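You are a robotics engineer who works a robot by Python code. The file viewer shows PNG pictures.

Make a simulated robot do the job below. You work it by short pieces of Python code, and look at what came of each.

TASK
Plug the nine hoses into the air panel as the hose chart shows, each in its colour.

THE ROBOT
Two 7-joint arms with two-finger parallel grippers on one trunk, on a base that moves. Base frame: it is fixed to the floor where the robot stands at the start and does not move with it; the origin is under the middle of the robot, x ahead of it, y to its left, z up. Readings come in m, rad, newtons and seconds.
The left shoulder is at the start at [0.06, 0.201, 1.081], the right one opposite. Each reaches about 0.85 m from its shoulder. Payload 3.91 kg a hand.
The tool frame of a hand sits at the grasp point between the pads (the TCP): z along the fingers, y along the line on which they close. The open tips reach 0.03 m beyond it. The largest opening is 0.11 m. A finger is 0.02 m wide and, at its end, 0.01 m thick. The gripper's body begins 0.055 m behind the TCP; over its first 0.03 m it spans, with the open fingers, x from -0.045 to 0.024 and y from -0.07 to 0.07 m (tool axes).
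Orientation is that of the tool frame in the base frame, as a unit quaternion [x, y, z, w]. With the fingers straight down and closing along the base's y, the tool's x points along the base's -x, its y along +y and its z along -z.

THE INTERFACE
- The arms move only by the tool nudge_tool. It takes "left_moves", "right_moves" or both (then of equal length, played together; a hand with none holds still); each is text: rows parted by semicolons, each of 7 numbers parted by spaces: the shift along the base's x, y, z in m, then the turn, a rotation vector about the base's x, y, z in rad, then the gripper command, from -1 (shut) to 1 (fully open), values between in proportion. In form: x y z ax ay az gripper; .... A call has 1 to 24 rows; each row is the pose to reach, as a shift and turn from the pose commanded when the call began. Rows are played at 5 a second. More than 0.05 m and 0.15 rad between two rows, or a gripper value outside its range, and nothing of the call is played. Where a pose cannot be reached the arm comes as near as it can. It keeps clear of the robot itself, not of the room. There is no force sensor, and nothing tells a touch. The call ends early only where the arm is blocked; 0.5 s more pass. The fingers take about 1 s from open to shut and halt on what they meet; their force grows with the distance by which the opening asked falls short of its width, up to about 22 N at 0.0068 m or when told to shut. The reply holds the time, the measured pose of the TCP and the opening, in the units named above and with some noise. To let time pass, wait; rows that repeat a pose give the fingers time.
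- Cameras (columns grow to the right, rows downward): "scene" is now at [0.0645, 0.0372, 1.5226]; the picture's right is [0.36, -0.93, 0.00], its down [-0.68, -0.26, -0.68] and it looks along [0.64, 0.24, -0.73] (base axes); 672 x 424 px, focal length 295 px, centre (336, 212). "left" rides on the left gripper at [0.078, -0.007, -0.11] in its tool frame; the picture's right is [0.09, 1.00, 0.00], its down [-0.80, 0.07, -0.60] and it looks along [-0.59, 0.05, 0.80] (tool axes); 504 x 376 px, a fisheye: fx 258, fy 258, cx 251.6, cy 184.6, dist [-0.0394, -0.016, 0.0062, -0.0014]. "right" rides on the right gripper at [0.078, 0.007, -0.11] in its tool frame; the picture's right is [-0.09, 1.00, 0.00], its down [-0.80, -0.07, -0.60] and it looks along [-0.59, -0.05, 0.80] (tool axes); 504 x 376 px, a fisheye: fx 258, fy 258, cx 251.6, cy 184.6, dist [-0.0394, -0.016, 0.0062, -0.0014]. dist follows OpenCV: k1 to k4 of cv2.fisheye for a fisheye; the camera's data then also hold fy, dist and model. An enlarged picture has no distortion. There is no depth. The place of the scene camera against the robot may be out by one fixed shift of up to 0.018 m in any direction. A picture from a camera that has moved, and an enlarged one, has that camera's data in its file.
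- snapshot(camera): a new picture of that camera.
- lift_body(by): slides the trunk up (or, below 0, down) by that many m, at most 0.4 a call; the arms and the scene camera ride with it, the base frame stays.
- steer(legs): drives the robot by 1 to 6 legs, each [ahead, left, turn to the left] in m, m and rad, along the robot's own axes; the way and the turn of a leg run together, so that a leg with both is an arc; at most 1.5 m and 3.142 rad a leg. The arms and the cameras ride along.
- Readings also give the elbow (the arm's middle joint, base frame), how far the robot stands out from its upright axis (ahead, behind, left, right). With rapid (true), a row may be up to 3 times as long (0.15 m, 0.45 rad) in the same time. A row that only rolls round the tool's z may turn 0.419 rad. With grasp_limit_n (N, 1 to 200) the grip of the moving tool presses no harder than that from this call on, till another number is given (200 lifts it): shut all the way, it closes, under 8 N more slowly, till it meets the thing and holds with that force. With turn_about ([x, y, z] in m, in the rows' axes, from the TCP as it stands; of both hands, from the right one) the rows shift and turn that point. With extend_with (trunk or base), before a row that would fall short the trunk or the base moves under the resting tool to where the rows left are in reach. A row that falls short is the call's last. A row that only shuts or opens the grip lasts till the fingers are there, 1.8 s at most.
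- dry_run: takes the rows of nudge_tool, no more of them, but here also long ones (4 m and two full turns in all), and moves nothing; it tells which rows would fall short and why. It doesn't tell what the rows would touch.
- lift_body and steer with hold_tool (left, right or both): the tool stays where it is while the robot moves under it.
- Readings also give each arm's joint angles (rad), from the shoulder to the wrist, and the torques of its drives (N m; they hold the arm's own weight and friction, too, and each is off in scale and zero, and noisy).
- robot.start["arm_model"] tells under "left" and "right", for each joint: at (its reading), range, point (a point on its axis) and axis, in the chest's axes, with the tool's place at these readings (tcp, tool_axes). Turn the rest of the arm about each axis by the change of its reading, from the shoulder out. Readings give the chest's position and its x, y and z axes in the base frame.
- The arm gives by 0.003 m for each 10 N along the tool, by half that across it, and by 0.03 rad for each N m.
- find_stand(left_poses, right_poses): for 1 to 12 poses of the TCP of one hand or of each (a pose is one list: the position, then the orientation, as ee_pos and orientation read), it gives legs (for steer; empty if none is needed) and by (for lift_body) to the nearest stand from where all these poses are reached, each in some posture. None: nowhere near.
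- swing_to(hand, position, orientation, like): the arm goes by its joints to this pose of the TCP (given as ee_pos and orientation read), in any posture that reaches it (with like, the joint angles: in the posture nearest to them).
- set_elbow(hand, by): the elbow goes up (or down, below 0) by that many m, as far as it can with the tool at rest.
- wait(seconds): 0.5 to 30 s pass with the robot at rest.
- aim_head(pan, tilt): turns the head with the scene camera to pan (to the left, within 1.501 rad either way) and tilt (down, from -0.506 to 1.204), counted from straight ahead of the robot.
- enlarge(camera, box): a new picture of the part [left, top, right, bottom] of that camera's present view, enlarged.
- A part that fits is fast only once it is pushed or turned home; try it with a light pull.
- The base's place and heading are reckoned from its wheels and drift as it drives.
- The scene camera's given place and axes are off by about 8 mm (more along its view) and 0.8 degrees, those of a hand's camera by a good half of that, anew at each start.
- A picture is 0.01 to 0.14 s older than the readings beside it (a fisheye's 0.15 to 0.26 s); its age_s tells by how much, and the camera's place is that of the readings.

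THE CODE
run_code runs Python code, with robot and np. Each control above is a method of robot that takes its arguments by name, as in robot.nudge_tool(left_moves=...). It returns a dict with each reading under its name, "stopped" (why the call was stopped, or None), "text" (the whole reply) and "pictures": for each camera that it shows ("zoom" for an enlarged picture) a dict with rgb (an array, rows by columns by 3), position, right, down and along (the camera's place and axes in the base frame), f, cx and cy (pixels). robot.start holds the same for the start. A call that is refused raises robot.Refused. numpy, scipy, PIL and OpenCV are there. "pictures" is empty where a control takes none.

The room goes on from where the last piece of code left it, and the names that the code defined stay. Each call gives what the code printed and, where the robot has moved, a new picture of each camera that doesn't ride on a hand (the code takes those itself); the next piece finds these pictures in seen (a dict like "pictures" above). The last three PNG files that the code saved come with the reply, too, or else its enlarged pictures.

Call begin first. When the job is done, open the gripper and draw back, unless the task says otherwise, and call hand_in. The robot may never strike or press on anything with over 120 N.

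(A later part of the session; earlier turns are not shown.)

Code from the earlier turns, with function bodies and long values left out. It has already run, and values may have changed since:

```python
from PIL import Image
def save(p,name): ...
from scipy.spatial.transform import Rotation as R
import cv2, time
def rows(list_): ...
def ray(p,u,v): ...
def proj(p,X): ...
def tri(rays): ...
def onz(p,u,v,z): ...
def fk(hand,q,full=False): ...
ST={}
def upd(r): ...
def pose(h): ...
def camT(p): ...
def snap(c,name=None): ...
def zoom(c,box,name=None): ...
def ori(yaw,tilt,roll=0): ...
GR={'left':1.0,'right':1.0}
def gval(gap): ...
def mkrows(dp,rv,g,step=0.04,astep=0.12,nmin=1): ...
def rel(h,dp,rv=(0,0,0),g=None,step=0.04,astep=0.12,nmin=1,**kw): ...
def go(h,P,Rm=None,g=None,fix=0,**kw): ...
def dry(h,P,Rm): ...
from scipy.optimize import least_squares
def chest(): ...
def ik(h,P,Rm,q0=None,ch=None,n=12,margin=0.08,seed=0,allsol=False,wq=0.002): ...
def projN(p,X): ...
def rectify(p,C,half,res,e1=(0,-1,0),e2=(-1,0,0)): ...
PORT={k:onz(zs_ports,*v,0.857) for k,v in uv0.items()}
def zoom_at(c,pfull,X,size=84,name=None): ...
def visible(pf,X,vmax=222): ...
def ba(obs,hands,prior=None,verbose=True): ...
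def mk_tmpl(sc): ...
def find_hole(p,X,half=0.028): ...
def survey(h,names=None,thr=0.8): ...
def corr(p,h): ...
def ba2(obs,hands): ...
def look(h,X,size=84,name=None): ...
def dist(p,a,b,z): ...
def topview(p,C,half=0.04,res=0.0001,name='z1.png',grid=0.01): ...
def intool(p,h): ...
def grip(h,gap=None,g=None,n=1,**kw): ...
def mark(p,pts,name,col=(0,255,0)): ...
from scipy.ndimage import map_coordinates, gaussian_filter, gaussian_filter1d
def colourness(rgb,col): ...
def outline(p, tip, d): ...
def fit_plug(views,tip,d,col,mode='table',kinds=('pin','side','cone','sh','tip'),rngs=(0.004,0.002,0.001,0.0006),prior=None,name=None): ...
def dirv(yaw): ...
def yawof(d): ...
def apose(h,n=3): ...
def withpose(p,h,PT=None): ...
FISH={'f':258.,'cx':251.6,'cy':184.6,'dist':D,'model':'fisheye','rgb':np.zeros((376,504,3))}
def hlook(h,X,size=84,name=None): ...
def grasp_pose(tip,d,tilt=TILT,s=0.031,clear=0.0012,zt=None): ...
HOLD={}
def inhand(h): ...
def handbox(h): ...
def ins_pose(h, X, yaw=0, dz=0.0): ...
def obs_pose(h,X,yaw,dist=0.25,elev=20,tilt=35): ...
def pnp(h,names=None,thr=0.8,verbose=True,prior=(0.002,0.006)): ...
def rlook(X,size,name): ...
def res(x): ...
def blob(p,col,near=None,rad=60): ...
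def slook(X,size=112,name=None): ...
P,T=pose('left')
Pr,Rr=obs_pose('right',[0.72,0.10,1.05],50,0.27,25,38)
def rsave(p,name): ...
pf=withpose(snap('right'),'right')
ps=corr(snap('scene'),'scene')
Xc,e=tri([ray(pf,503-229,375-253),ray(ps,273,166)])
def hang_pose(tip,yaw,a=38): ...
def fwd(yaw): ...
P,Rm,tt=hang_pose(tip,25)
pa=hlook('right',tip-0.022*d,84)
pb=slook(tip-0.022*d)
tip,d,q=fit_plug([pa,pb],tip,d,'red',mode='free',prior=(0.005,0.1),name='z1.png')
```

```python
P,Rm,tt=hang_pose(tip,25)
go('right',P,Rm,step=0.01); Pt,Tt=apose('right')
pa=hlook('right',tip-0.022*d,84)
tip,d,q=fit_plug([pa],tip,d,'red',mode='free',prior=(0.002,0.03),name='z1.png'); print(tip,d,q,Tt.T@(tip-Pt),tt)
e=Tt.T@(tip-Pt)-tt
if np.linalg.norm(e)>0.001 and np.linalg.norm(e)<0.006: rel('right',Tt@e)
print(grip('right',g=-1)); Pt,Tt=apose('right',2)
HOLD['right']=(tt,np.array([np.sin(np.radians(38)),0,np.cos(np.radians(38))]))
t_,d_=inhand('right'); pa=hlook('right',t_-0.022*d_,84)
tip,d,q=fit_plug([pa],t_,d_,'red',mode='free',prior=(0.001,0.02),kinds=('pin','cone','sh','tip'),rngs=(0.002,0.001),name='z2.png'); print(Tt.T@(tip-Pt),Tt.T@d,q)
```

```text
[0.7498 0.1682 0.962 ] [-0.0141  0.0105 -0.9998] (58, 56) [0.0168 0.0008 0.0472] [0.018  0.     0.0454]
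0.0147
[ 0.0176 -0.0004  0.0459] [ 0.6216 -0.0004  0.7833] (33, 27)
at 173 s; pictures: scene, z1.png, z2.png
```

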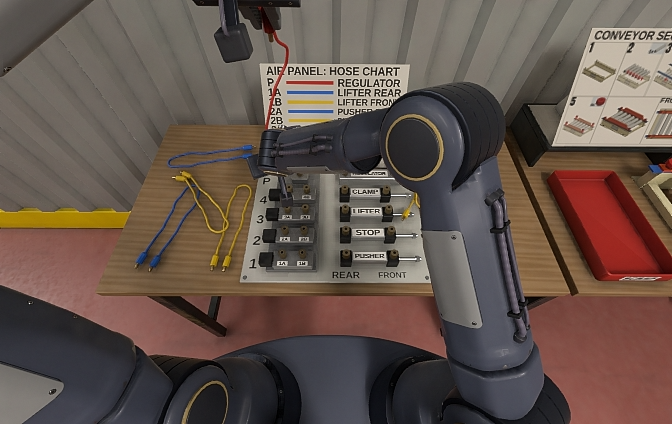

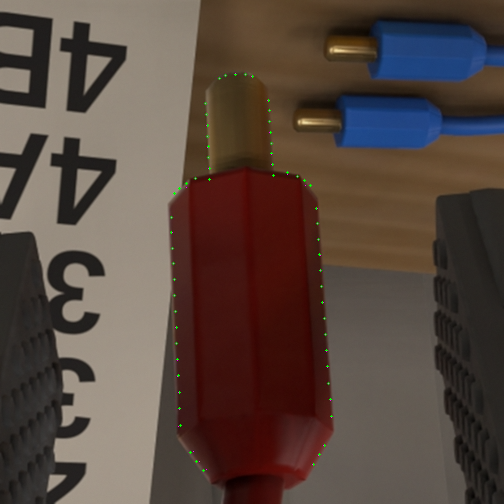

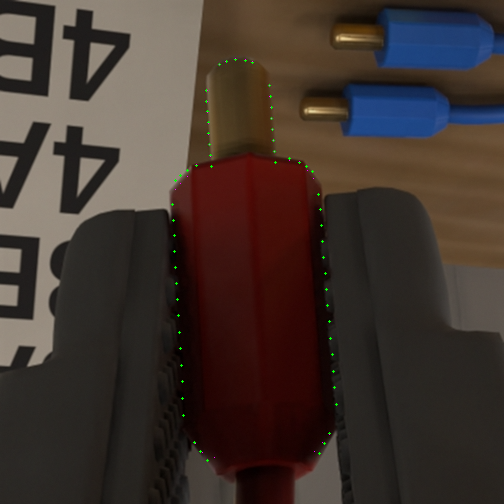

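```python
HOLD['right']=(Tt.T@(tip-Pt),HOLD['right'][1])
def go2(L,Rr,step=0.025,astep=0.1):
    D_={}
    for h,(P,Rm) in(('left',L),('right',Rr)):
        p,T=pose(h); D_[h]=(np.array(P)-p,R.from_matrix(Rm@T.T).as_rotvec())
    n=max(1,max(int(np.ceil(max(np.linalg.norm(a)/step,np.linalg.norm(b)/astep))) for a,b in D_.values()))
    k=int(np.ceil(n/24)); m=int(np.ceil(n/k))
    for j in range(k):
        r=upd(robot.nudge_tool(**{h+'_moves':rows(mkrows(a/k,b/k,GR[h],1,1,m)) for h,(a,b) in D_.items()}))
        if r.get('stopped'): print(r['text']); break
    for h,(P,Rm) in(('left',L),('right',Rr)):
        e=np.array(P)-pose(h)[0]
        if np.linalg.norm(e)>0.005: print('go2 err',h,e)
    return r
go('right',*ins_pose('right',[0.74,-0.02,1.05],40),step=0.02)
go2(ins_pose('left',[0.76,0.17,1.12],0),ins_pose('right',[0.76,-0.08,1.02],45))
go2(ins_pose('left',PORT['P']+[-0.02,0,0.06],0),ins_pose('right',[0.80,-0.06,0.96],48))
apose('left');apose('right')
rsave(snap('right'),'right.png'); rsave(snap('left'),'left.png')
print(ST['left_joint angles'],ST['right_joint angles'])
```

```text
[-0.005, 0.803, 0.272, 1.726, -1.813, 0.546, 1.62] [0.307, 0.867, 0.634, 1.559, -0.766, 0.468, -0.251]
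at 185 s; pictures: scene, right.png, left.png
```

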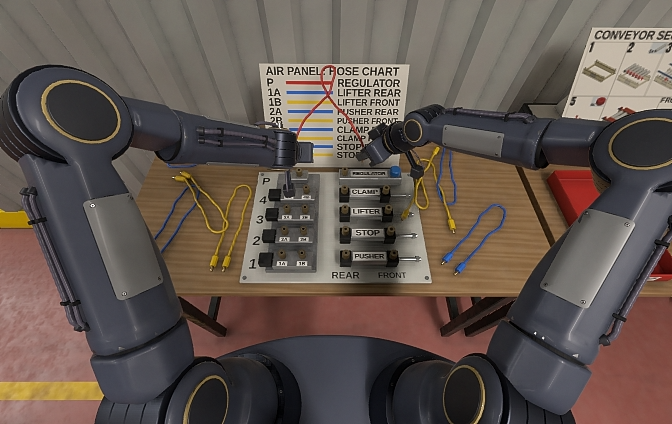

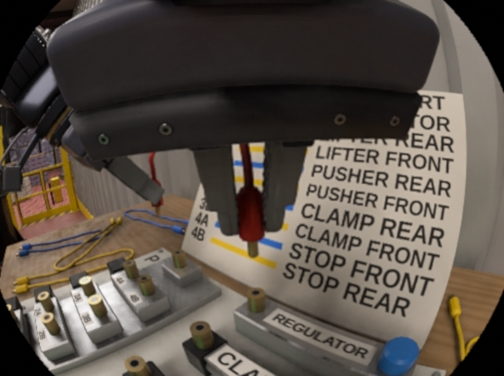

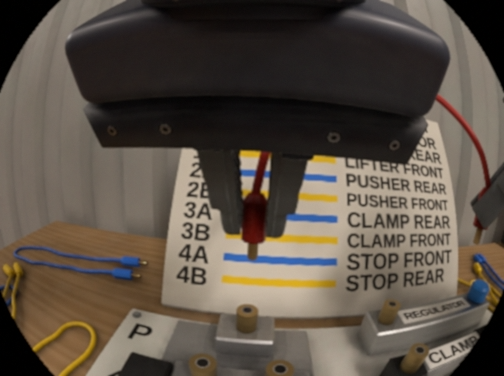

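```python
OTHER={'left':'right','right':'left'}; FILLED=set()
def devp(p,x):
    if x is None: return p
    q=dict(p); q['position']=p['position']+x[:3]; Q=R.from_rotvec(x[3:])
    for k in('right','down','along'): q[k]=Q.apply(p[k])
    return q
def near_ports(h,k,n=4):
    pf=withpose(FISH,h)
    c=[j for j in PORT if j not in FILLED and visible(pf,PORT[j],215)]
    c.sort(key=lambda j:np.linalg.norm(PORT[j]-PORT[k])); return c[:n]
def measure(h,k,col,name='z1.png',verbose=False,prior=(0.003,0.06)):
    o=OTHER[h]; apose(h,2); 
    views=[]; t_,d_=inhand(h); devs={}
    for c in(h,o):
        x=pnp(c,near_ports(c,k),thr=0.72,verbose=verbose); devs[c]=x
        if x is None: print('no port seen by',c)
        p=hlook(c,t_-0.016*d_,84); views.append(devp(p,x))
    # the plug rides with its own camera
    x=devs[h]; cam=withpose(FISH,h)['position']
    if x is not None:
        Q=R.from_rotvec(x[3:]); t0=cam+x[:3]+Q.apply(t_-cam); d0=Q.apply(d_)
    else: t0,d0=t_,d_
    tip,d,q=fit_plug(views,t0,d0,col,mode='free',kinds=('pin','sh','tip','side','cone'),rngs=(0.003,0.0015,0.0008,0.0005),prior=prior,name=name)
    print('off mm',((tip-PORT[k])*1000).round(1),'lean deg',np.degrees(d[:2]).round(1),q,'vs held',((tip-t0)*1000).round(1),'devs',[None if v is None else (v*1000).round(1) for v in devs.values()])
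    return tip,d,views,(t0,d0)
go('left',*ins_pose('left',PORT['P'],0,0.014),step=0.015)
tip,d,views,_=measure('left','P','red',verbose=True)
```

```text
P 0.93 [3.4 0.1 0. ]; 4B 0.94 [ 2.6 -0.1  0. ]; 4A 0.95 [2.5 0.4 0. ]; REG 0.9 [ 3.5 -1.3  0. ]; 
 left 4 dev [-1.6 -0.1 -0.7  0.2  1.3 -0.1] sd [0.3 0.3 0.4 1.6 2.7 1.5] rms 0.01618936134848936
P 0.94 [-0.4  0.2  0. ]; 4B 0.89 [-0.4  0.2  0. ]; 4A 0.82 [-0.4  0.4  0. ]; 3A 0.27 [  4.9 -12.    0. ]; 
 right 3 dev [ 0.2  0.   0.  -0.7 -0.7 -0.4] sd [0.9 0.8 1.  3.  2.5 2.4] rms 0.0035913258106319832
off mm [-0.7 -1.6 11.2] lean deg [-1.2 -1.3] (88, 80) vs held [ 2.  -0.3 -1.3] devs [array([-1.6, -0.1, -0.7,  0.2,  1.3, -0.1]), array([ 0.2,  0. ,  0. , -0.7, -0.7, -0.4])]
at 190 s; pictures: scene, z1.png
```

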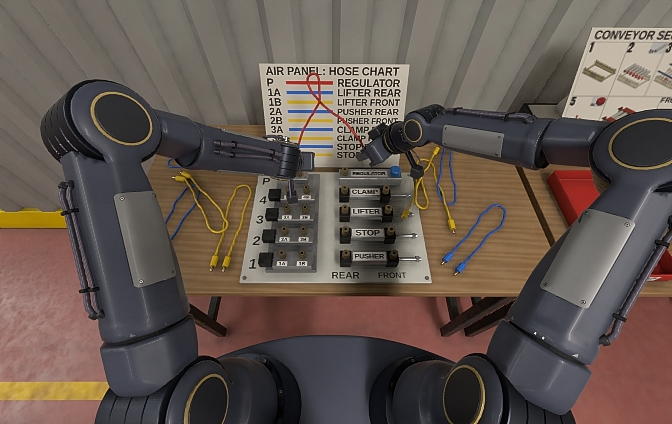

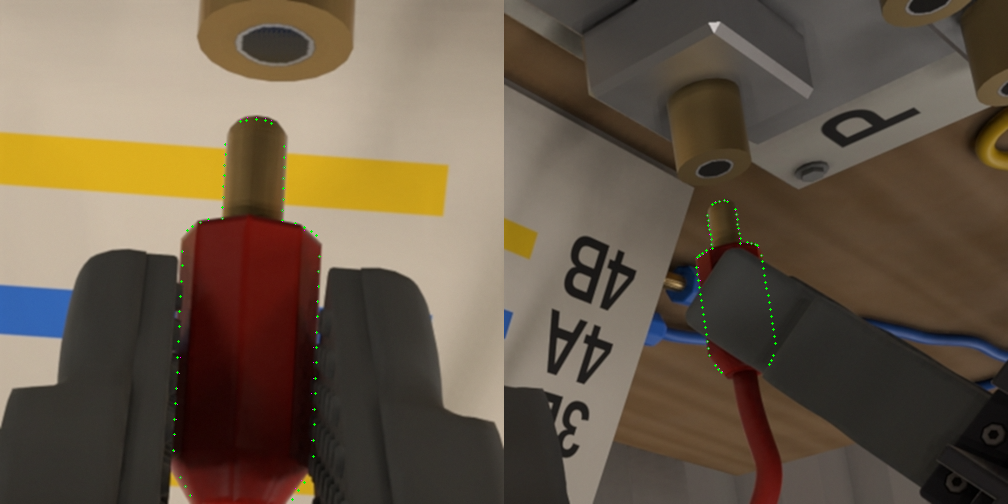

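```python
import inspect
def fit_plug(views,tip,d,col,mode='table',kinds=('pin','side','cone','sh','tip'),rngs=(0.004,0.002,0.001,0.0006),prior=None,name=None,vk=None,ny=None,flip=False):
    tip=np.array(tip,float); d=np.array(d,float); d/=np.linalg.norm(d); tip0=tip.copy(); d0=d.copy()
    maps=[(colourness(p['rgb'],col),gaussian_filter(p['rgb'].astype(np.float32),(1,1,0))) for p in views]
    for it,rng in enumerate(rngs):
        M=[]
        for vi,p in enumerate(views):
            cm,fm=maps[vi]; H,W=cm.shape; kk=vk[vi] if vk else kinds
            for j,(X,n,kind) in enumerate(outline(p,tip,d)):
                if kind not in kk or (it==0 and len(rngs)>2 and kind in('pin','tip') and 'side' in kk and not vk): continue
                a=proj(p,X); b=proj(p,X+n*0.001); nn=b-a; nn/=np.linalg.norm(nn)
                if kind in('pin','side'):
                    t=proj(p,X+d*0.001)-a; t/=np.linalg.norm(t); nn=nn-t*(nn@t); nn/=np.linalg.norm(nn)
                ppm=p['f']/((X-p['position'])@p['along'])
                L=max(4,rng*ppm); ts=np.arange(-L,L+0.01,0.5); q=a[None]+ts[:,None]*nn[None]
                if q.min()<1 or q[:,0].max()>W-2 or q[:,1].max()>H-2: continue
                if kind in('pin','tip'):
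                    pr=np.stack([map_coordinates(fm[...,c],[q[:,1],q[:,0]],order=1) for c in range(3)],1)
                    pr=np.log(pr+15); g=np.linalg.norm(np.gradient(pr,axis=0),axis=1)*np.exp(-0.5*(ts/L*1.3)**2); ok=g.max()>0.02
                else:
                    pr=map_coordinates(cm,[q[:,1],q[:,0]],order=1); g=-gaussian_filter1d(pr,2,order=1)*np.exp(-0.5*(ts/L)**2); ok=g.max()>0.02
                k=int(np.argmax(g))
                if ok and 0<k<len(ts)-1: M.append((vi,j,q[k],nn,ppm,kind))
        e1=np.cross(d,[0,0,1.]) if abs(d[2])<0.9 else np.cross(d,[1.,0,0]); e1/=np.linalg.norm(e1); e2=np.cross(e1,d)
        def unpack(x):
            if mode=='table': t=tip+[x[0],x[1],0]; dd=d+e1*x[2]
            else: t=tip+x[:3]; dd=d+e1*x[3]+e2*x[4]
            return t,dd/np.linalg.norm(dd)
        def res(x):
            t,dd=unpack(x); O=[projN(p,np.array([o[0] for o in outline(p,t,dd)])) for p in views]
            r=[(O[vi][j]-q)@nn/ppm/(0.0003 if kind in('tip','cone','side') else 0.0002) for vi,j,q,nn,ppm,kind in M]
            r=np.sign(r)*np.sqrt(np.log1p(np.square(r))); r=list(r)
            if mode!='table':
                ps_,pa_=prior or (0.003,0.1)
                r+=list((t-0.03*dd-tip0+0.03*d0)/ps_)+list((dd-d0)/pa_)
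                if ny is not None: r+=[(dd@ny)/0.004]
            return np.array(r)
        s=least_squares(res,np.zeros(3 if mode=='table' else 5),x_scale=[1e-3,1e-3,.03] if mode=='table' else [1e-3]*3+[.03]*2)
        tip,d=unpack(s.x)
    rr=res(s.x)[:len(M)]
    if name:
        ims=[]
        for vi,p in enumerate(views):
            im=np.ascontiguousarray(p['rgb']).astype(np.uint8).copy()
            for X,n,kind in outline(p,tip,d):
                u,v=proj(p,X); cv2.circle(im,(int(round(u)),int(round(v))),1,(0,255,0),-1)
            for m in M:
                if m[0]==vi: im[int(round(m[2][1])),int(round(m[2][0]))]=(255,0,255)
            if flip:
                for X in flip:
                    u,v=proj(p,X); cv2.drawMarker(im,(int(round(u)),int(round(v))),(0,255,255),cv2.MARKER_CROSS,9,1)
                u,v=proj(p,[tip[0],tip[1],flip[0][2]]); cv2.drawMarker(im,(int(round(u)),int(round(v))),(255,60,60),cv2.MARKER_TILTED_CROSS,9,1)
                im=im[::-1,::-1]
            ims.append(im)
        Hh=max(i.shape[0] for i in ims)
        Image.fromarray(np.hstack([np.pad(i,((0,Hh-i.shape[0]),(0,0),(0,0))) for i in ims])).save(name)
    return tip,d,(len(M),int((np.abs(rr)<1.1).sum()))
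def measure(h,k,col,name='z1.png',verbose=False,prior=(0.003,0.06),update=True,rngs=(0.0025,0.0015,0.0008,0.0005)):
    o=OTHER[h]; apose(h,2)
    views=[]; t_,d_=inhand(h); devs={}
    for c in(h,o):
        x=pnp(c,near_ports(c,k),thr=0.72,verbose=verbose); devs[c]=x
        if x is None: print('no port seen by',c)
        p=hlook(c,t_-0.012*d_,84); views.append(devp(p,x))
    x=devs[h] if devs[h] is not None else np.zeros(6); cam=withpose(FISH,h)['position']; P,T=pose(h)
    Q=R.from_rotvec(x[3:]); t0=cam+x[:3]+Q.apply(t_-cam); d0=Q.apply(d_)
    tip,d,q=fit_plug(views,t0,d0,col,mode='free',vk=[('pin','sh','tip'),('pin','sh','tip','side','cone')],rngs=rngs,prior=prior,name=name,ny=Q.apply(T[:,1]),flip=[PORT[k]])
    if update: HOLD[h]=(T.T@(cam+Q.inv().apply(tip-cam-x[:3])-P),T.T@Q.inv().apply(d))
    print('off mm',((tip-PORT[k])*1000).round(1),'lean deg',np.degrees(d[:2]).round(1),q,'vs held',((tip-t0)*1000).round(1),'devs',[None if v is None else (v*1000).round(1) for v in devs.values()])
    return tip,d
def correct(h,k,tip,d,dz,straighten=True):
    rv=np.cross(d,[0,0,-1.]) if straighten else np.zeros(3)
    P,T=pose(h); arm=T@HOLD[h][0]
    dp=PORT[k]+[0,0,dz]-tip-(R.from_rotvec(rv).apply(arm)-arm)
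    return rel(h,dp,rv,step=0.006)
tip,d=measure('left','P','red')
correct('left','P',tip,d,0.005)
tip,d=measure('left','P','red')
```

```text
off mm [-0.6 -1.4 11.7] lean deg [ 0.1 -0.3] (59, 56) vs held [ 2.3 -0.2 -0.8] devs [array([-1.7, -0.1, -0.8, -0.1,  0.3,  0.2]), array([ 0.2,  0. ,  0. , -0.7, -0.7, -0.4])]
off mm [ 0.6 -0.5  5. ] lean deg [-0.   0.3] (61, 53) vs held [-0.   0.  -0.1] devs [array([-1.7, -0.3, -1.3, -0.8, -0.3,  0.5]), array([ 0.4, -0.1, -0.3,  0.4,  1.7, -0.1])]
at 196 s; pictures: scene, z1.png
```

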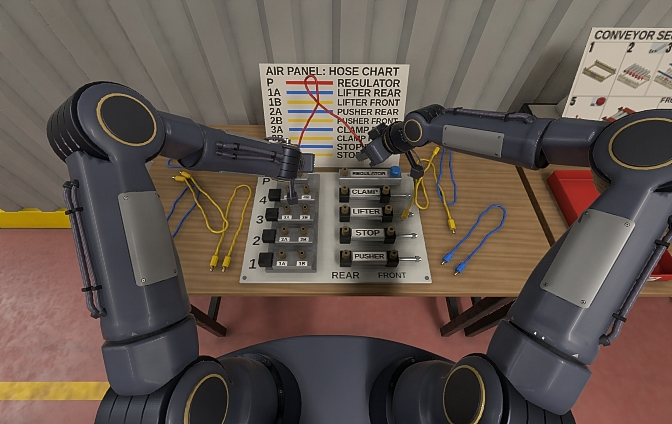

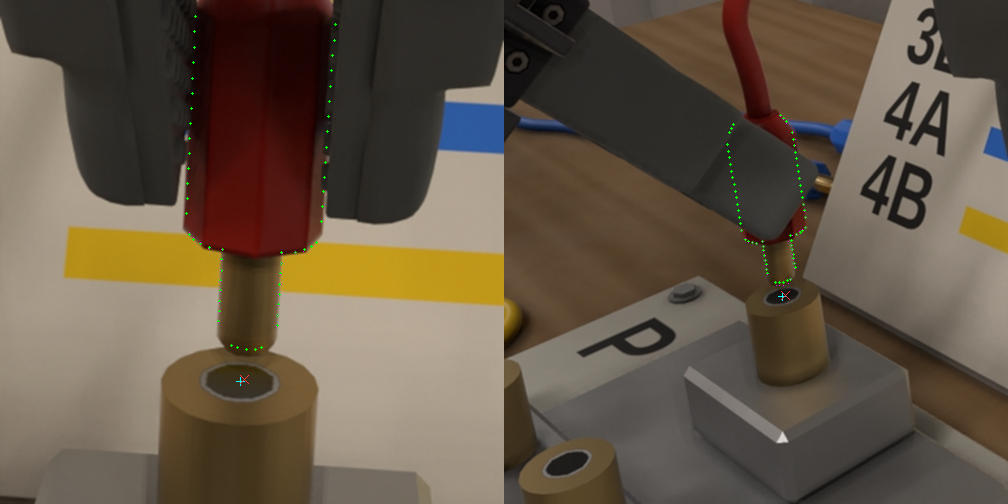

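```python
def both(h,k,name='z1.png',size=84,up=0.008):
    ims=[hlook(c,PORT[k]+[0,0,up],size)['rgb'][::-1,::-1] for c in(h,OTHER[h])]
    Image.fromarray(np.hstack(ims)).save(name)
correct('left','P',tip,d,0.002,False)
P0,_=apose('left'); tq0=np.array(ST['left_joint torques'])
rel('left',[0,0,-0.006],step=0.002)
P1,_=apose('left'); print((P1-P0)*1000,np.array(ST['left_joint torques'])-tq0)
both('left','P')
```

```text
[ 0.5695  1.075  -5.2   ] [ 0.19  1.82 -0.05  0.76  0.14 -0.25 -0.04]
at 201 s; pictures: scene, z1.png
```

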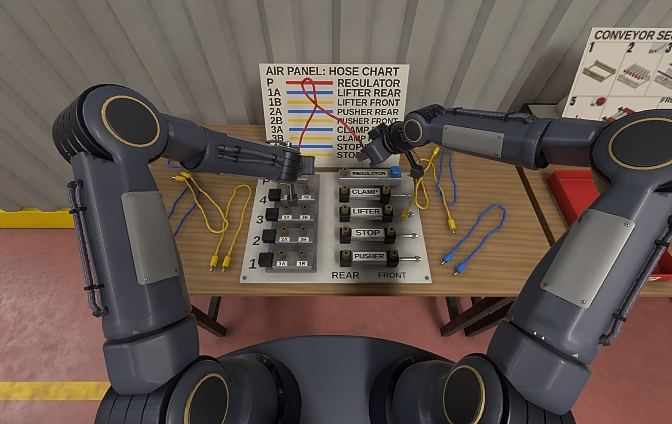

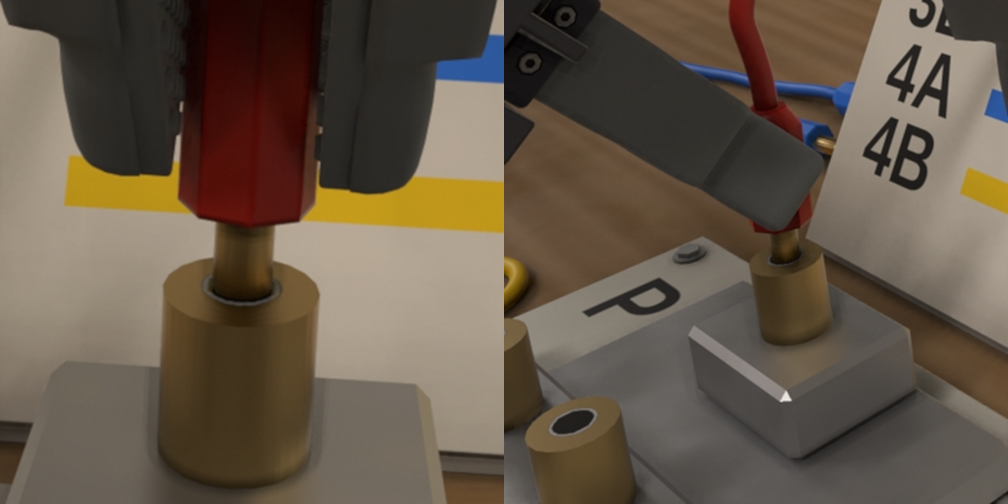

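```python
def jac(h):
    c,C=chest(); p,T,pts,axs=fk(h,ST[h+'_joint angles'],True)
    return np.vstack([(C@np.cross(axs,p-pts).T),C@axs.T])
def aread(h,n=3):
    Ps=[];tq=[]
    for i in range(n):
        upd(robot.wait(seconds=0.5)); Ps.append(pose(h)[0]); tq.append(ST[h+'_joint torques'])
    return np.mean(Ps,0),np.mean(tq,0)
def force(h,dtq):
    J=jac(h)[:3]; w=np.array([1,1,1,1,3,3,3.]); return np.linalg.lstsq((J*w).T,dtq*w,rcond=None)[0]
P1,tq1=aread('left'); tot=0
for dz in(0.004,0.003,0.002,0.002,0.002):
    rel('left',[0,0,-dz],step=0.002); tot+=dz
    P2,tq2=aread('left'); print(round(tot*1000),((P2-P1)*1000).round(1),force('left',tq2-tq1).round(1))
    if tot>0.0085: both('left','P','z%d.png'%round(tot*1000))
```

```text
4 [-0.3  0.4 -3.4] [-0.2 -0.2 -0.5]
7 [ 0.1 -0.7 -5.7] [ 0.6  0.8 -4.3]
9 [-0.5  0.2 -6.4] [ 2.5 -0.8 -8.4]
11 [ 0.2 -0.5 -7.6] [  3.9  -1.5 -11.5]
13 [-1.4  0.6 -7.4] [  3.2  -0.8 -14.1]
at 212 s; pictures: scene, z9.png, z11.png, z13.png
```

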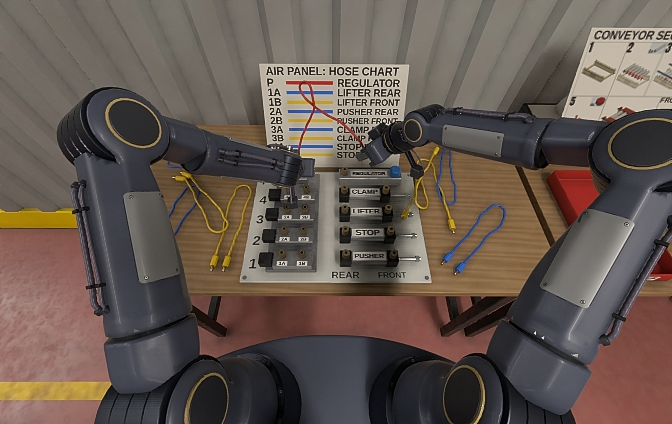

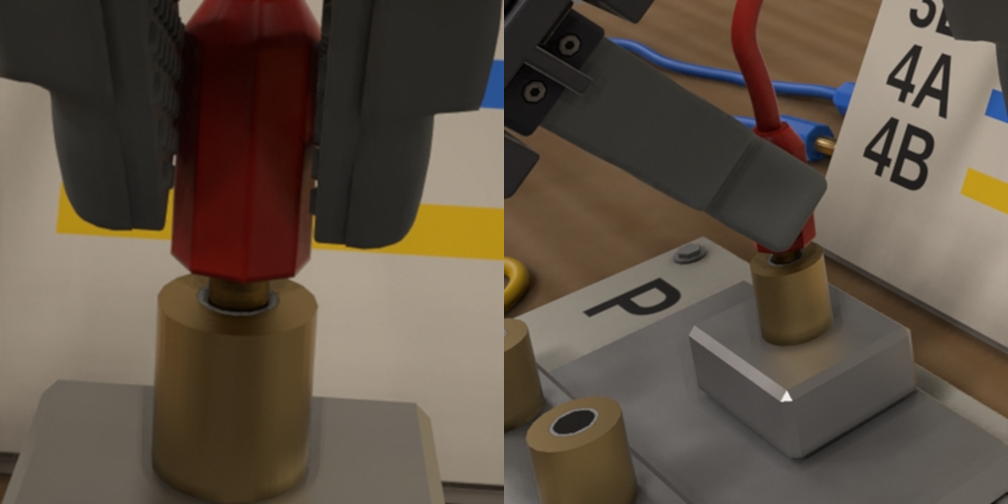

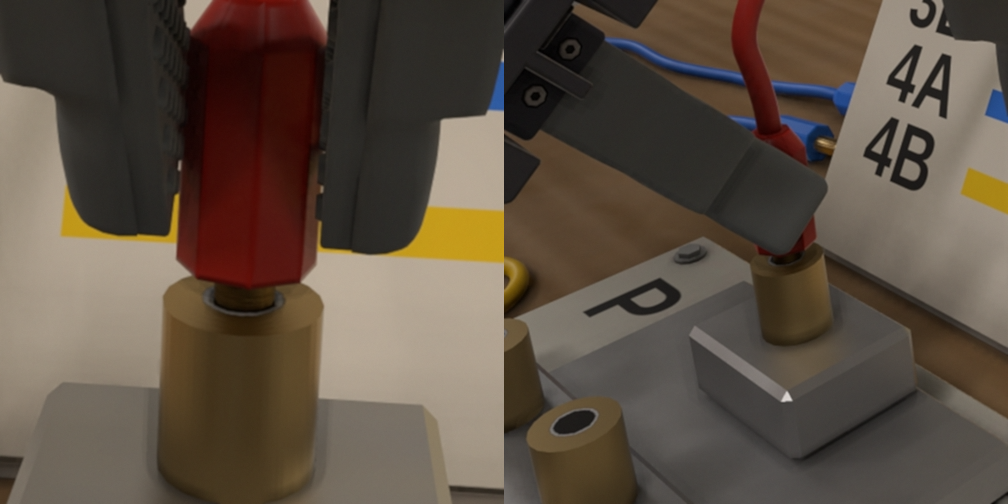

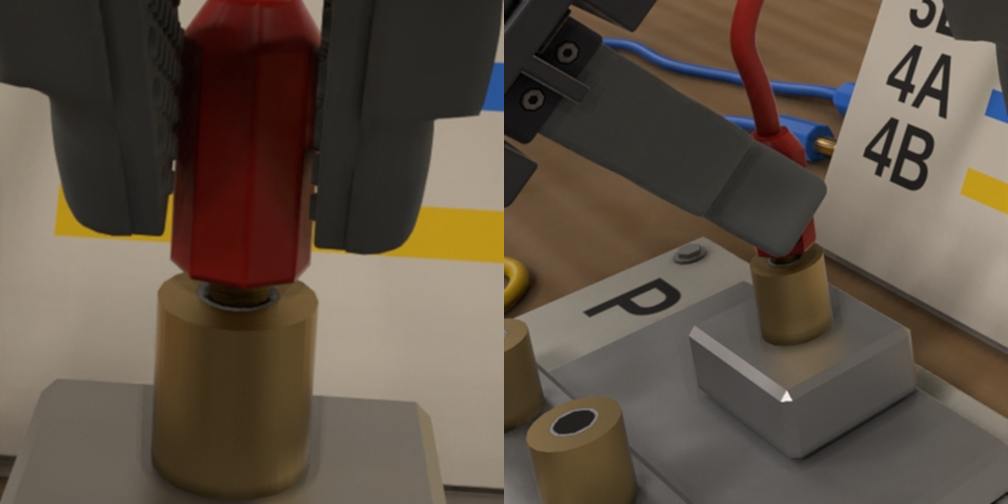

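```python
for dz in(0.002,0.002,0.002):
    rel('left',[0.0003,0,-dz],step=0.002); tot+=dz
    P2,tq2=aread('left'); F=force('left',tq2-tq1); print(round(tot*1000),((P2-P1)*1000).round(1),F.round(1))
    both('left','P','z%d.png'%round(tot*1000))
```

```text
15 [ -1.3  -1.9 -11.6] [  3.8  -1.2 -10.3]
17 [ -1.4  -1.9 -11.6] [  4.5  -0.6 -12.5]
19 [ -1.4  -1.9 -11.7] [  7.9  -1.4 -17.7]
at 219 s; pictures: scene, z15.png, z17.png, z19.png
```

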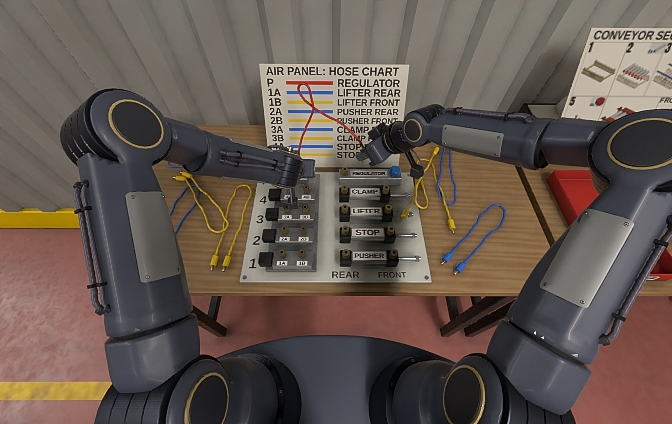

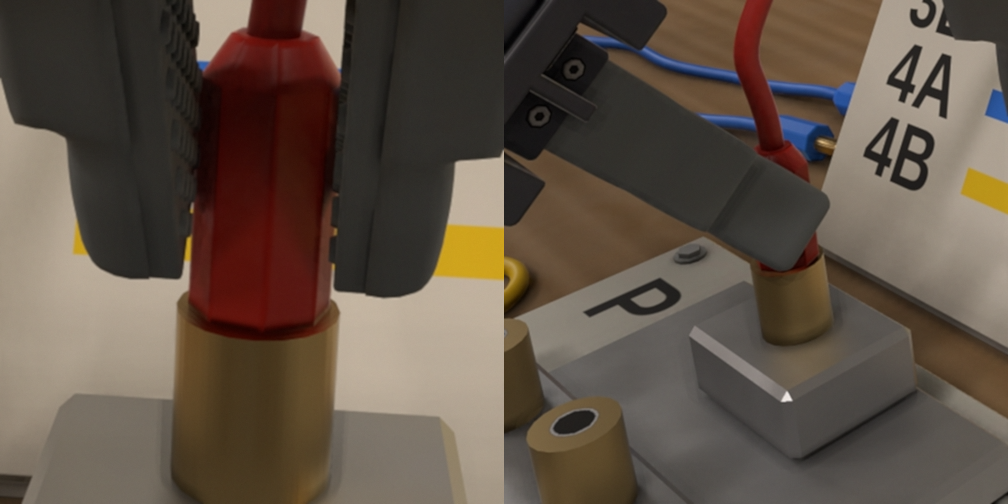

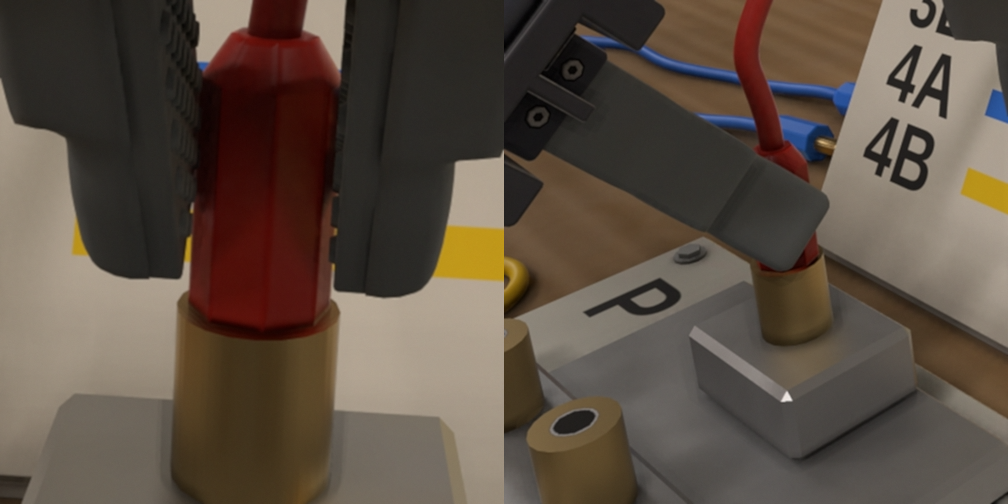

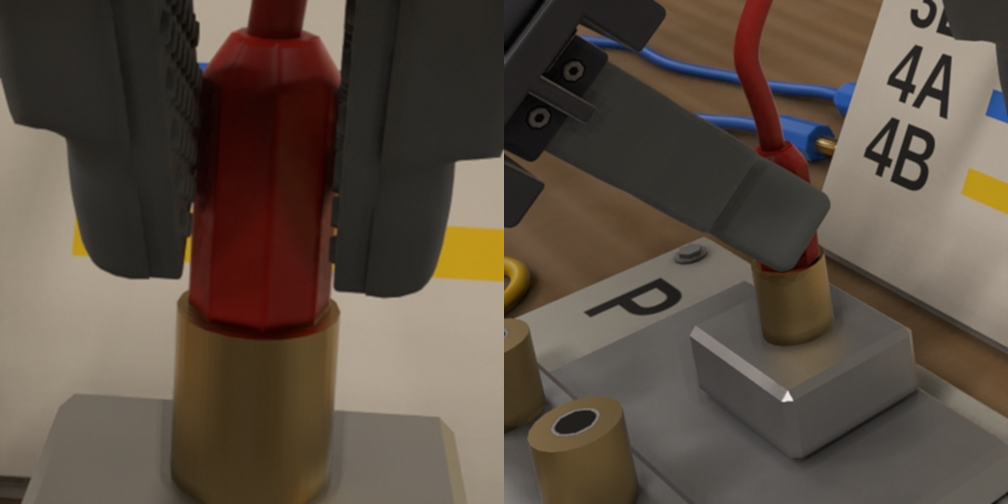

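```python
rel('left',[-0.0009,0,0.007],step=0.003)
P2,tq2=aread('left'); print(((P2-P1)*1000).round(1),force('left',tq2-tq1).round(1))
rel('left',[0,0,0.0025],step=0.003)
P2,tq2=aread('left'); print(((P2-P1)*1000).round(1),force('left',tq2-tq1).round(1))
both('left','P','z1.png')
rel('left',[0,0,-0.0025],step=0.003)
grip('left',0.032)
rel('left',[-0.035,0,0.035],step=0.012)
FILLED.add('P')
both('left','P','z2.png',120)
```

```text
[ -1.   -1.9 -11.5] [ 1.   0.1 -2.2]
[ -0.9  -1.9 -11.4] [-1.9  0.9  5.1]
at 226 s; pictures: scene, z1.png, z2.png
```

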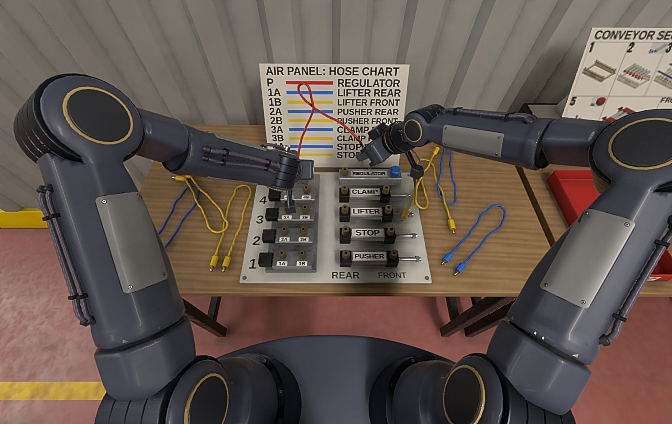

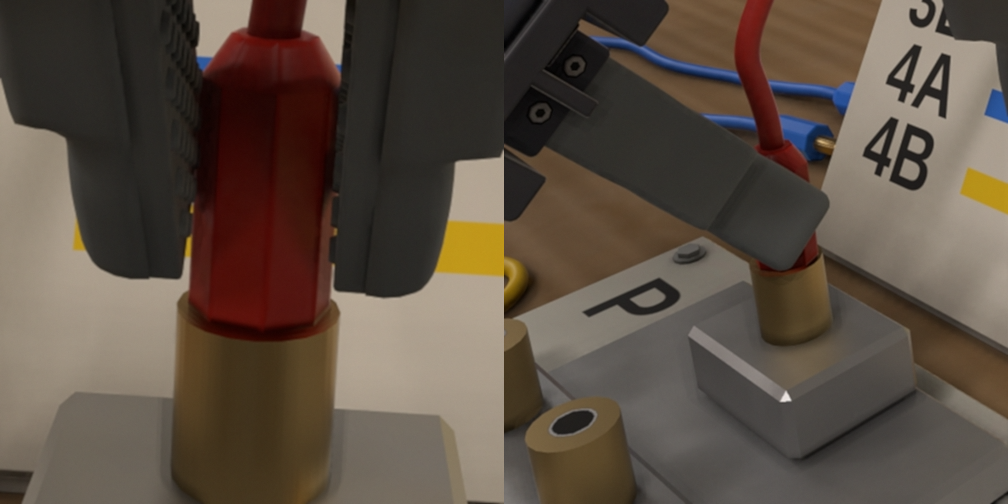

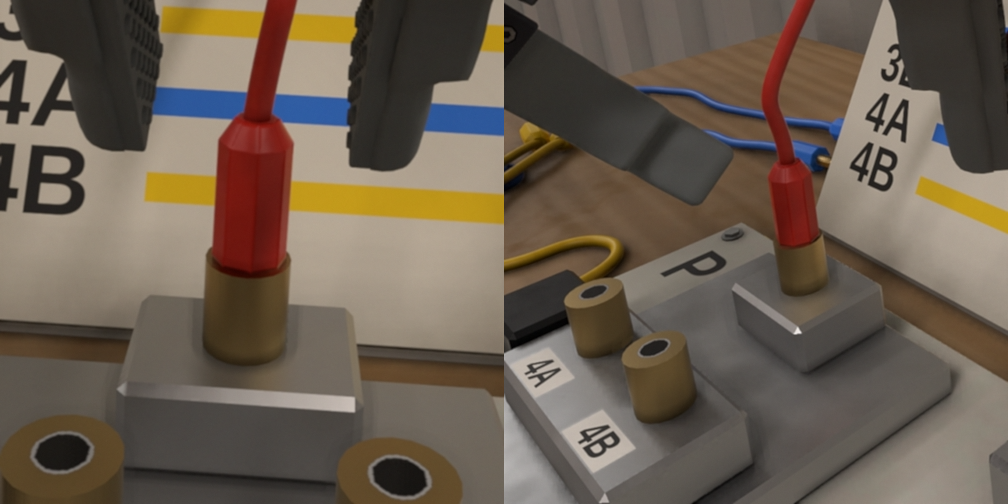

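```python
grip('left',g=1.0)
go('left',pose('left')[0]+[-0.04,0.01,0.03],None)
Lp=obs_pose('left',PORT['REG'],-48,0.30,30,30); print(Lp[0])
go2(Lp,ins_pose('right',PORT['REG'],28,0.05))
go('right',*ins_pose('right',PORT['REG'],28,0.012),step=0.015)
tip,d=measure('right','REG','red','z1.png')
correct('right','REG',tip,d,0.004)
tip,d=measure('right','REG','red','z2.png')
```

```text
[0.7541 0.0886 0.9745]
off mm [-2.9 -2.5 13.5] lean deg [ 0.6 -0.1] (51, 45) vs held [-1.2 -0.4  0.9] devs [array([-0.7, -0.4, -1.7,  2.5,  1.4, -0.9]), array([-1.2,  1.2, -0.1, -1.2, -0.3, -1. ])]
off mm [-0.2  0.   4.2] lean deg [-0.1  0.4] (49, 43) vs held [-0.4 -0.3  0.1] devs [array([-0.8,  0.3, -0.5,  0.9,  0.9, -1.4]), array([-1.1,  1.1,  0.2, -0.8,  1.1, -0.6])]
at 234 s; pictures: scene, z1.png, z2.png
```

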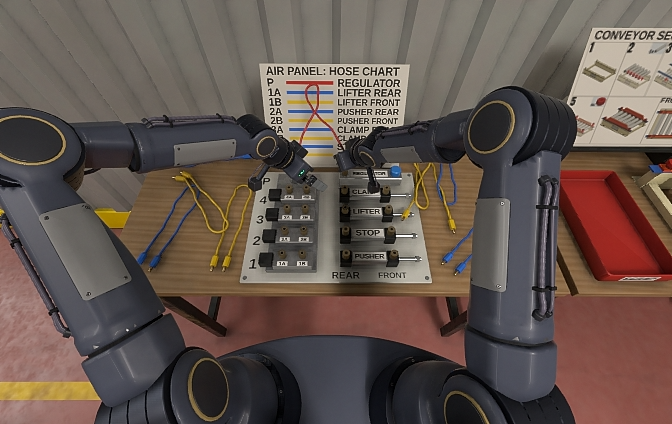

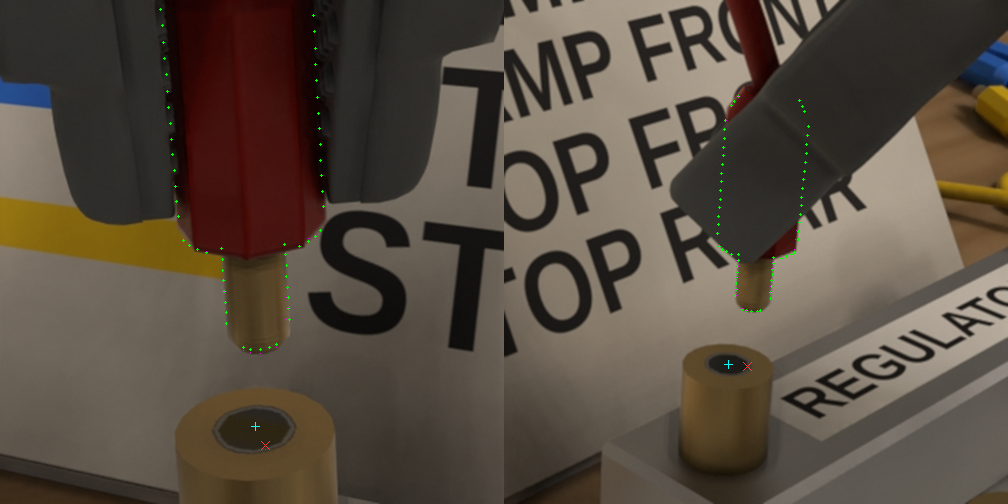

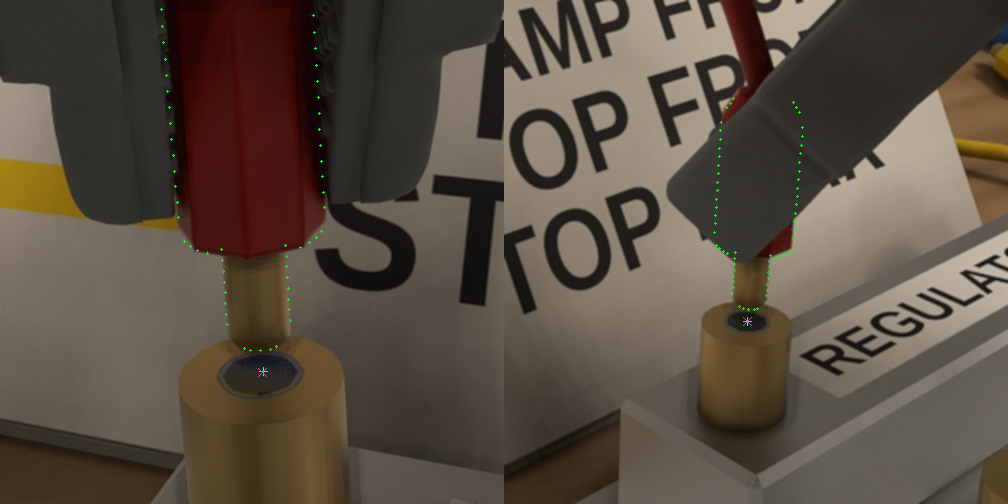

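```python
def push(h,k,tip,d,name='z1.png',fmax=27):
    P0,tq0=aread(h,3); h0=tip[2]-PORT[k][2]; T=pose(h)[1]; f=T[:,2].copy(); f[2]=0; f/=np.linalg.norm(f)
    e=PORT[k]-tip; e[2]=0
    rel(h,e+[0,0,-(h0-0.002)],step=0.003)
    cmd=-0.002; ex=0
    def st(n=2):
        P,tq=aread(h,n); dep=-(h0+P[2]-P0[2]); F=force(h,tq-tq0); print('  cmd %.1f depth %.1f'%(cmd*1000,dep*1000),'lat',((P-P0-e)[:2]*1000).round(1),'F',F.round(1)); return dep,F
    rel(h,[0,0,-0.0065],step=0.002); cmd+=0.0065; dep,F=st()
    if F[2]<-5.5 or dep<0.0022:
        print('NOT ENTERING'); both(h,k,name); return False
    ok=False
    for dz in(0.006,0.004,0.003,0.002,0.002,0.002,0.002,0.002,0.002):
        dx=0.00012*dz/0.001 if cmd>0.010 else 0
        rel(h,f*dx+[0,0,-dz],step=0.002); cmd+=dz; ex+=dx; last=dep; dep,F=st()
        if dep>0.0125 and cmd>0.0185 and dep-last<0.0009: ok=True; break
        if F[2]<-fmax: break
    back=cmd-dep-0.0003; rel(h,-f*ex+[0,0,back],step=0.003); cmd-=back; dep0,F=st()
    if ok:
        rel(h,[0,0,0.0028],step=0.003); cmd-=0.0028; dep1,F=st()
        ok=dep1>dep0-0.0013 and F[2]>2
    both(h,k,name)
    if cmd<dep0-0.001: rel(h,[0,0,-0.0025],step=0.003)
    print('HOME' if ok else 'CHECK'); return ok
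def release(h,k,gap=0.030,back=0.03,up=0.04):
    grip(h,gap); T=pose(h)[1]; f=T[:,2].copy(); f[2]=0; f/=np.linalg.norm(f)
    rel(h,-f*back+[0,0,up],step=0.012); FILLED.add(k)
ok=push('right','REG',tip,d)
```

```text
cmd 4.5 depth 2.6 lat [-0.6  0.2] F [ 0.6  0.7 -2.5]
  cmd 10.5 depth 7.8 lat [-0.4 -0.6] F [ 0.6  1.1 -5.5]
  cmd 14.5 depth 9.2 lat [-0.6  1.3] F [  1.7   1.8 -10.5]
  cmd 17.5 depth 11.9 lat [-0.2 -0.4] F [ 3.3  2.1 -9.6]
  cmd 19.5 depth 12.3 lat [-0.2 -0.4] F [  4.4   2.1 -13.1]
  cmd 21.5 depth 12.4 lat [-0.3 -0.3] F [  6.5   3.  -17.6]
  cmd 23.5 depth 13.9 lat [0.3 0.4] F [  6.5   3.  -21.2]
  cmd 25.5 depth 16.1 lat [1.  0.6] F [  7.9   4.8 -24.5]
  cmd 27.5 depth 15.7 lat [0.5 1.3] F [  7.4   3.3 -24.7]
  cmd 16.0 depth 15.5 lat [0.8 1.5] F [-0.8 -2.4 -1.5]
  cmd 13.2 depth 15.4 lat [0.9 1.4] F [-4.9 -5.5  5.2]
HOME
at 256 s; pictures: scene, z1.png
```

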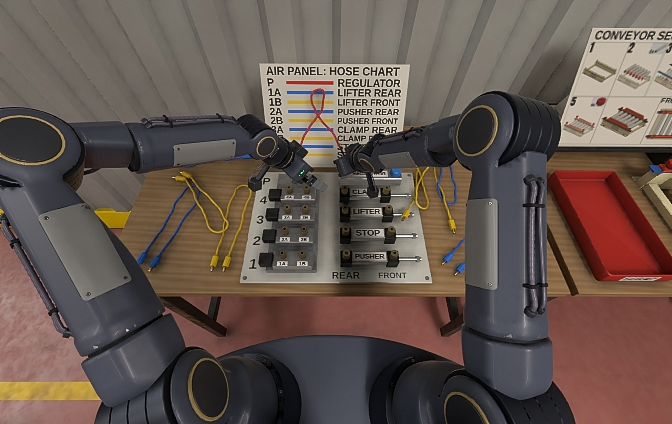

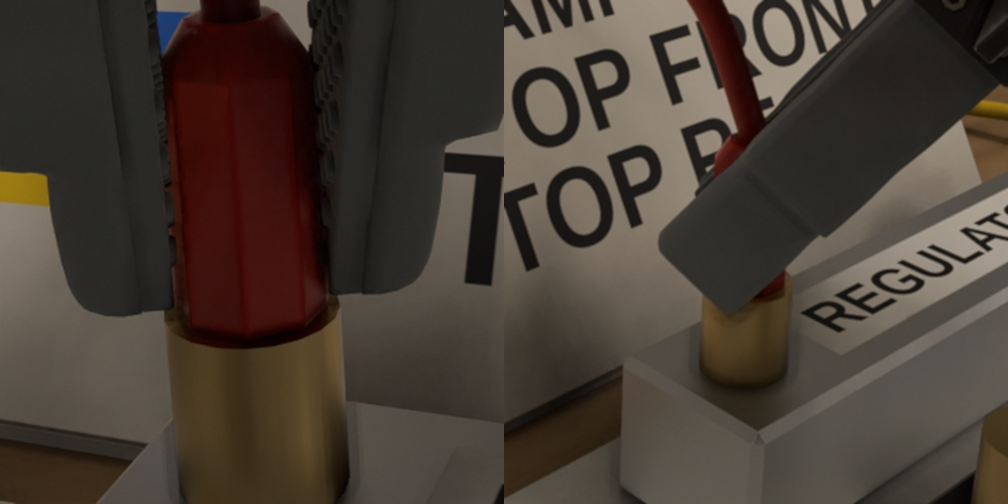

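```python
def push(h,k,tip,d,name='z1.png',total=0.0205):
    P0,tq0=aread(h,2); h0=tip[2]-PORT[k][2]; T=pose(h)[1]; f=T[:,2].copy(); f[2]=0; f/=np.linalg.norm(f)
    e=PORT[k]-tip; e[2]=0
    rel(h,e+[0,0,-(h0-0.002)],step=0.003)
    cmd=-0.002; ex=0; log=[]
    def st(n=2):
        P,tq=aread(h,n); dep=-(h0+P[2]-P0[2]); F=force(h,tq-tq0); log.append('%.1f:%.1f/%.0fN'%(cmd*1000,dep*1000,F[2])); return dep,F
    rel(h,[0,0,-0.007],step=0.002); cmd+=0.007; dep,F=st()
    if F[2]<-6.5 or dep<0.0015:
        print('NOT ENTERING',log,F); both(h,k,name); return False
    for c1 in(0.011,0.015,0.018,total):
        dz=c1-cmd; dx=0.1*dz if cmd>0.010 else 0
        rel(h,f*dx+[0,0,-dz],step=0.002); cmd+=dz; ex+=dx; dep,F=st()
        if F[2]<-18: break
    back=max(0,cmd-dep-0.0003); rel(h,-f*ex+[0,0,back],step=0.003); cmd-=back; dep0,F=st()
    up=0.0025+max(0,-F[2])*0.0003
    rel(h,[0,0,up],step=0.003); cmd-=up; dep1,F=st()
    ok=dep1>dep0-0.0013 and F[2]>2 and dep1>0.011
    both(h,k,name)
    rel(h,[0,0,-min(up,max(0,F[2])*0.0004)],step=0.003)
    print(' '.join(log),'HOME' if ok else 'CHECK'); return ok
release('right','REG')
both('right','REG','z1.png',120)
go('right',pose('right')[0]+[-0.05,-0.03,0.04],None)
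go2(([0.62,0.30,1.10],ori(-20,15)),([0.62,-0.30,1.10],ori(20,15)),step=0.04)
grip('right',g=1.0)
zoom('scene',[100,110,350,290],'z2.png');zoom('scene',[330,110,580,290],'z3.png');
```

```text
go2 err right [ 0.0054  0.0009 -0.0029]
at 263 s; pictures: scene, z1.png, z2.png, z3.png
```

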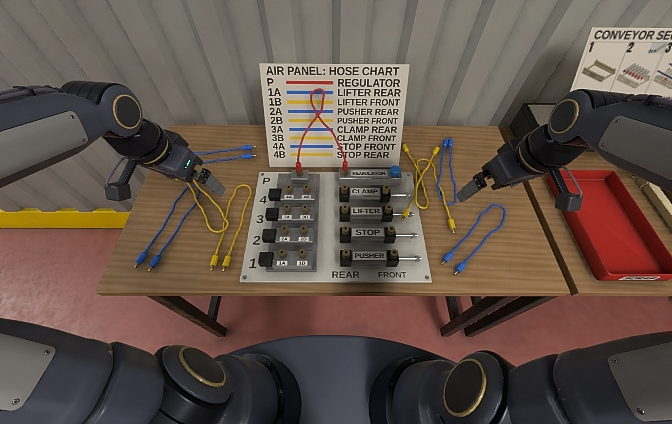

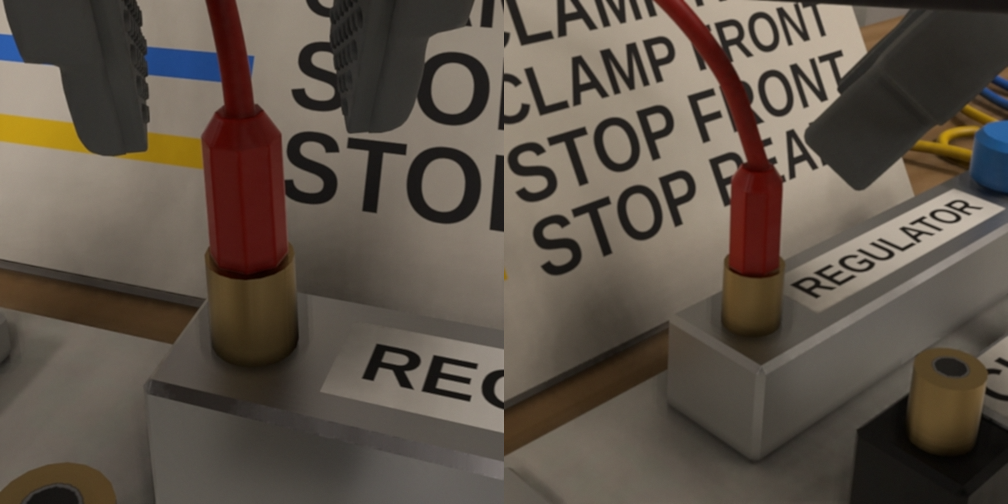

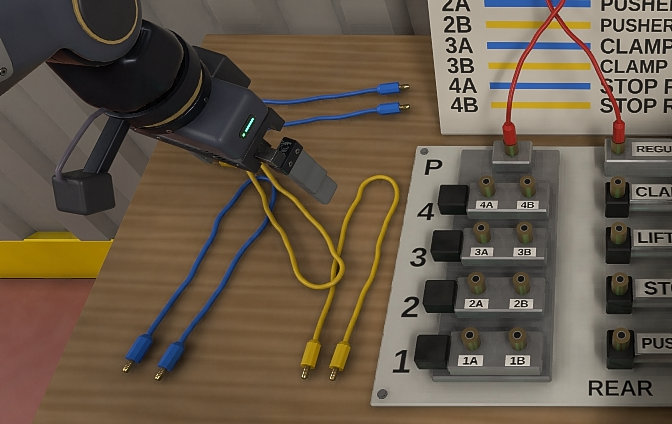

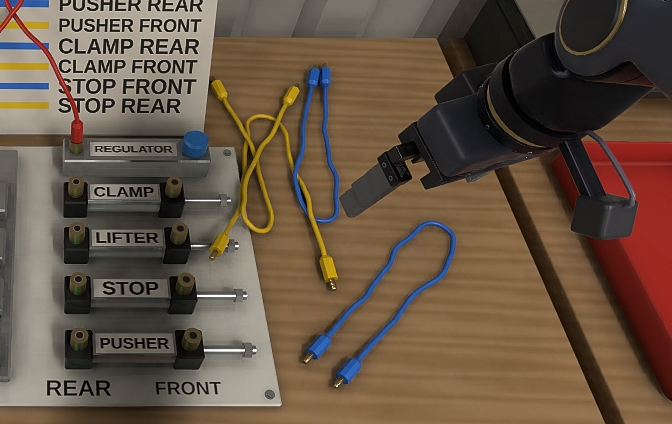

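```python
def smap(C,half,name,z=0.826,res=None):
    ps=corr(snap('scene'),'scene'); C=np.array([C[0],C[1],z])
    cs=np.array([proj(ps,C+[a*half,b*half,0]) for a in(-1,1) for b in(-1,1)])
    l,t=np.maximum(cs.min(0),0); r_,b_=np.minimum(cs.max(0),[672,424])
    pz=corr(zoom('scene',[l,t,r_,b_]),'scene'); topview(pz,C,half,res or half/350,name,grid=0.05); return pz
go2(([0.50,0.62,1.18],ori(-20,15)),([0.50,-0.58,1.18],ori(20,15)),step=0.04)
smap([0.76,0.38],0.25,'z1.png'); smap([0.76,-0.33],0.25,'z2.png');
```

```text
go2 err left [-0.0033 -0.0041 -0.0026]
at 265 s; pictures: scene, z1.png, z2.png
```

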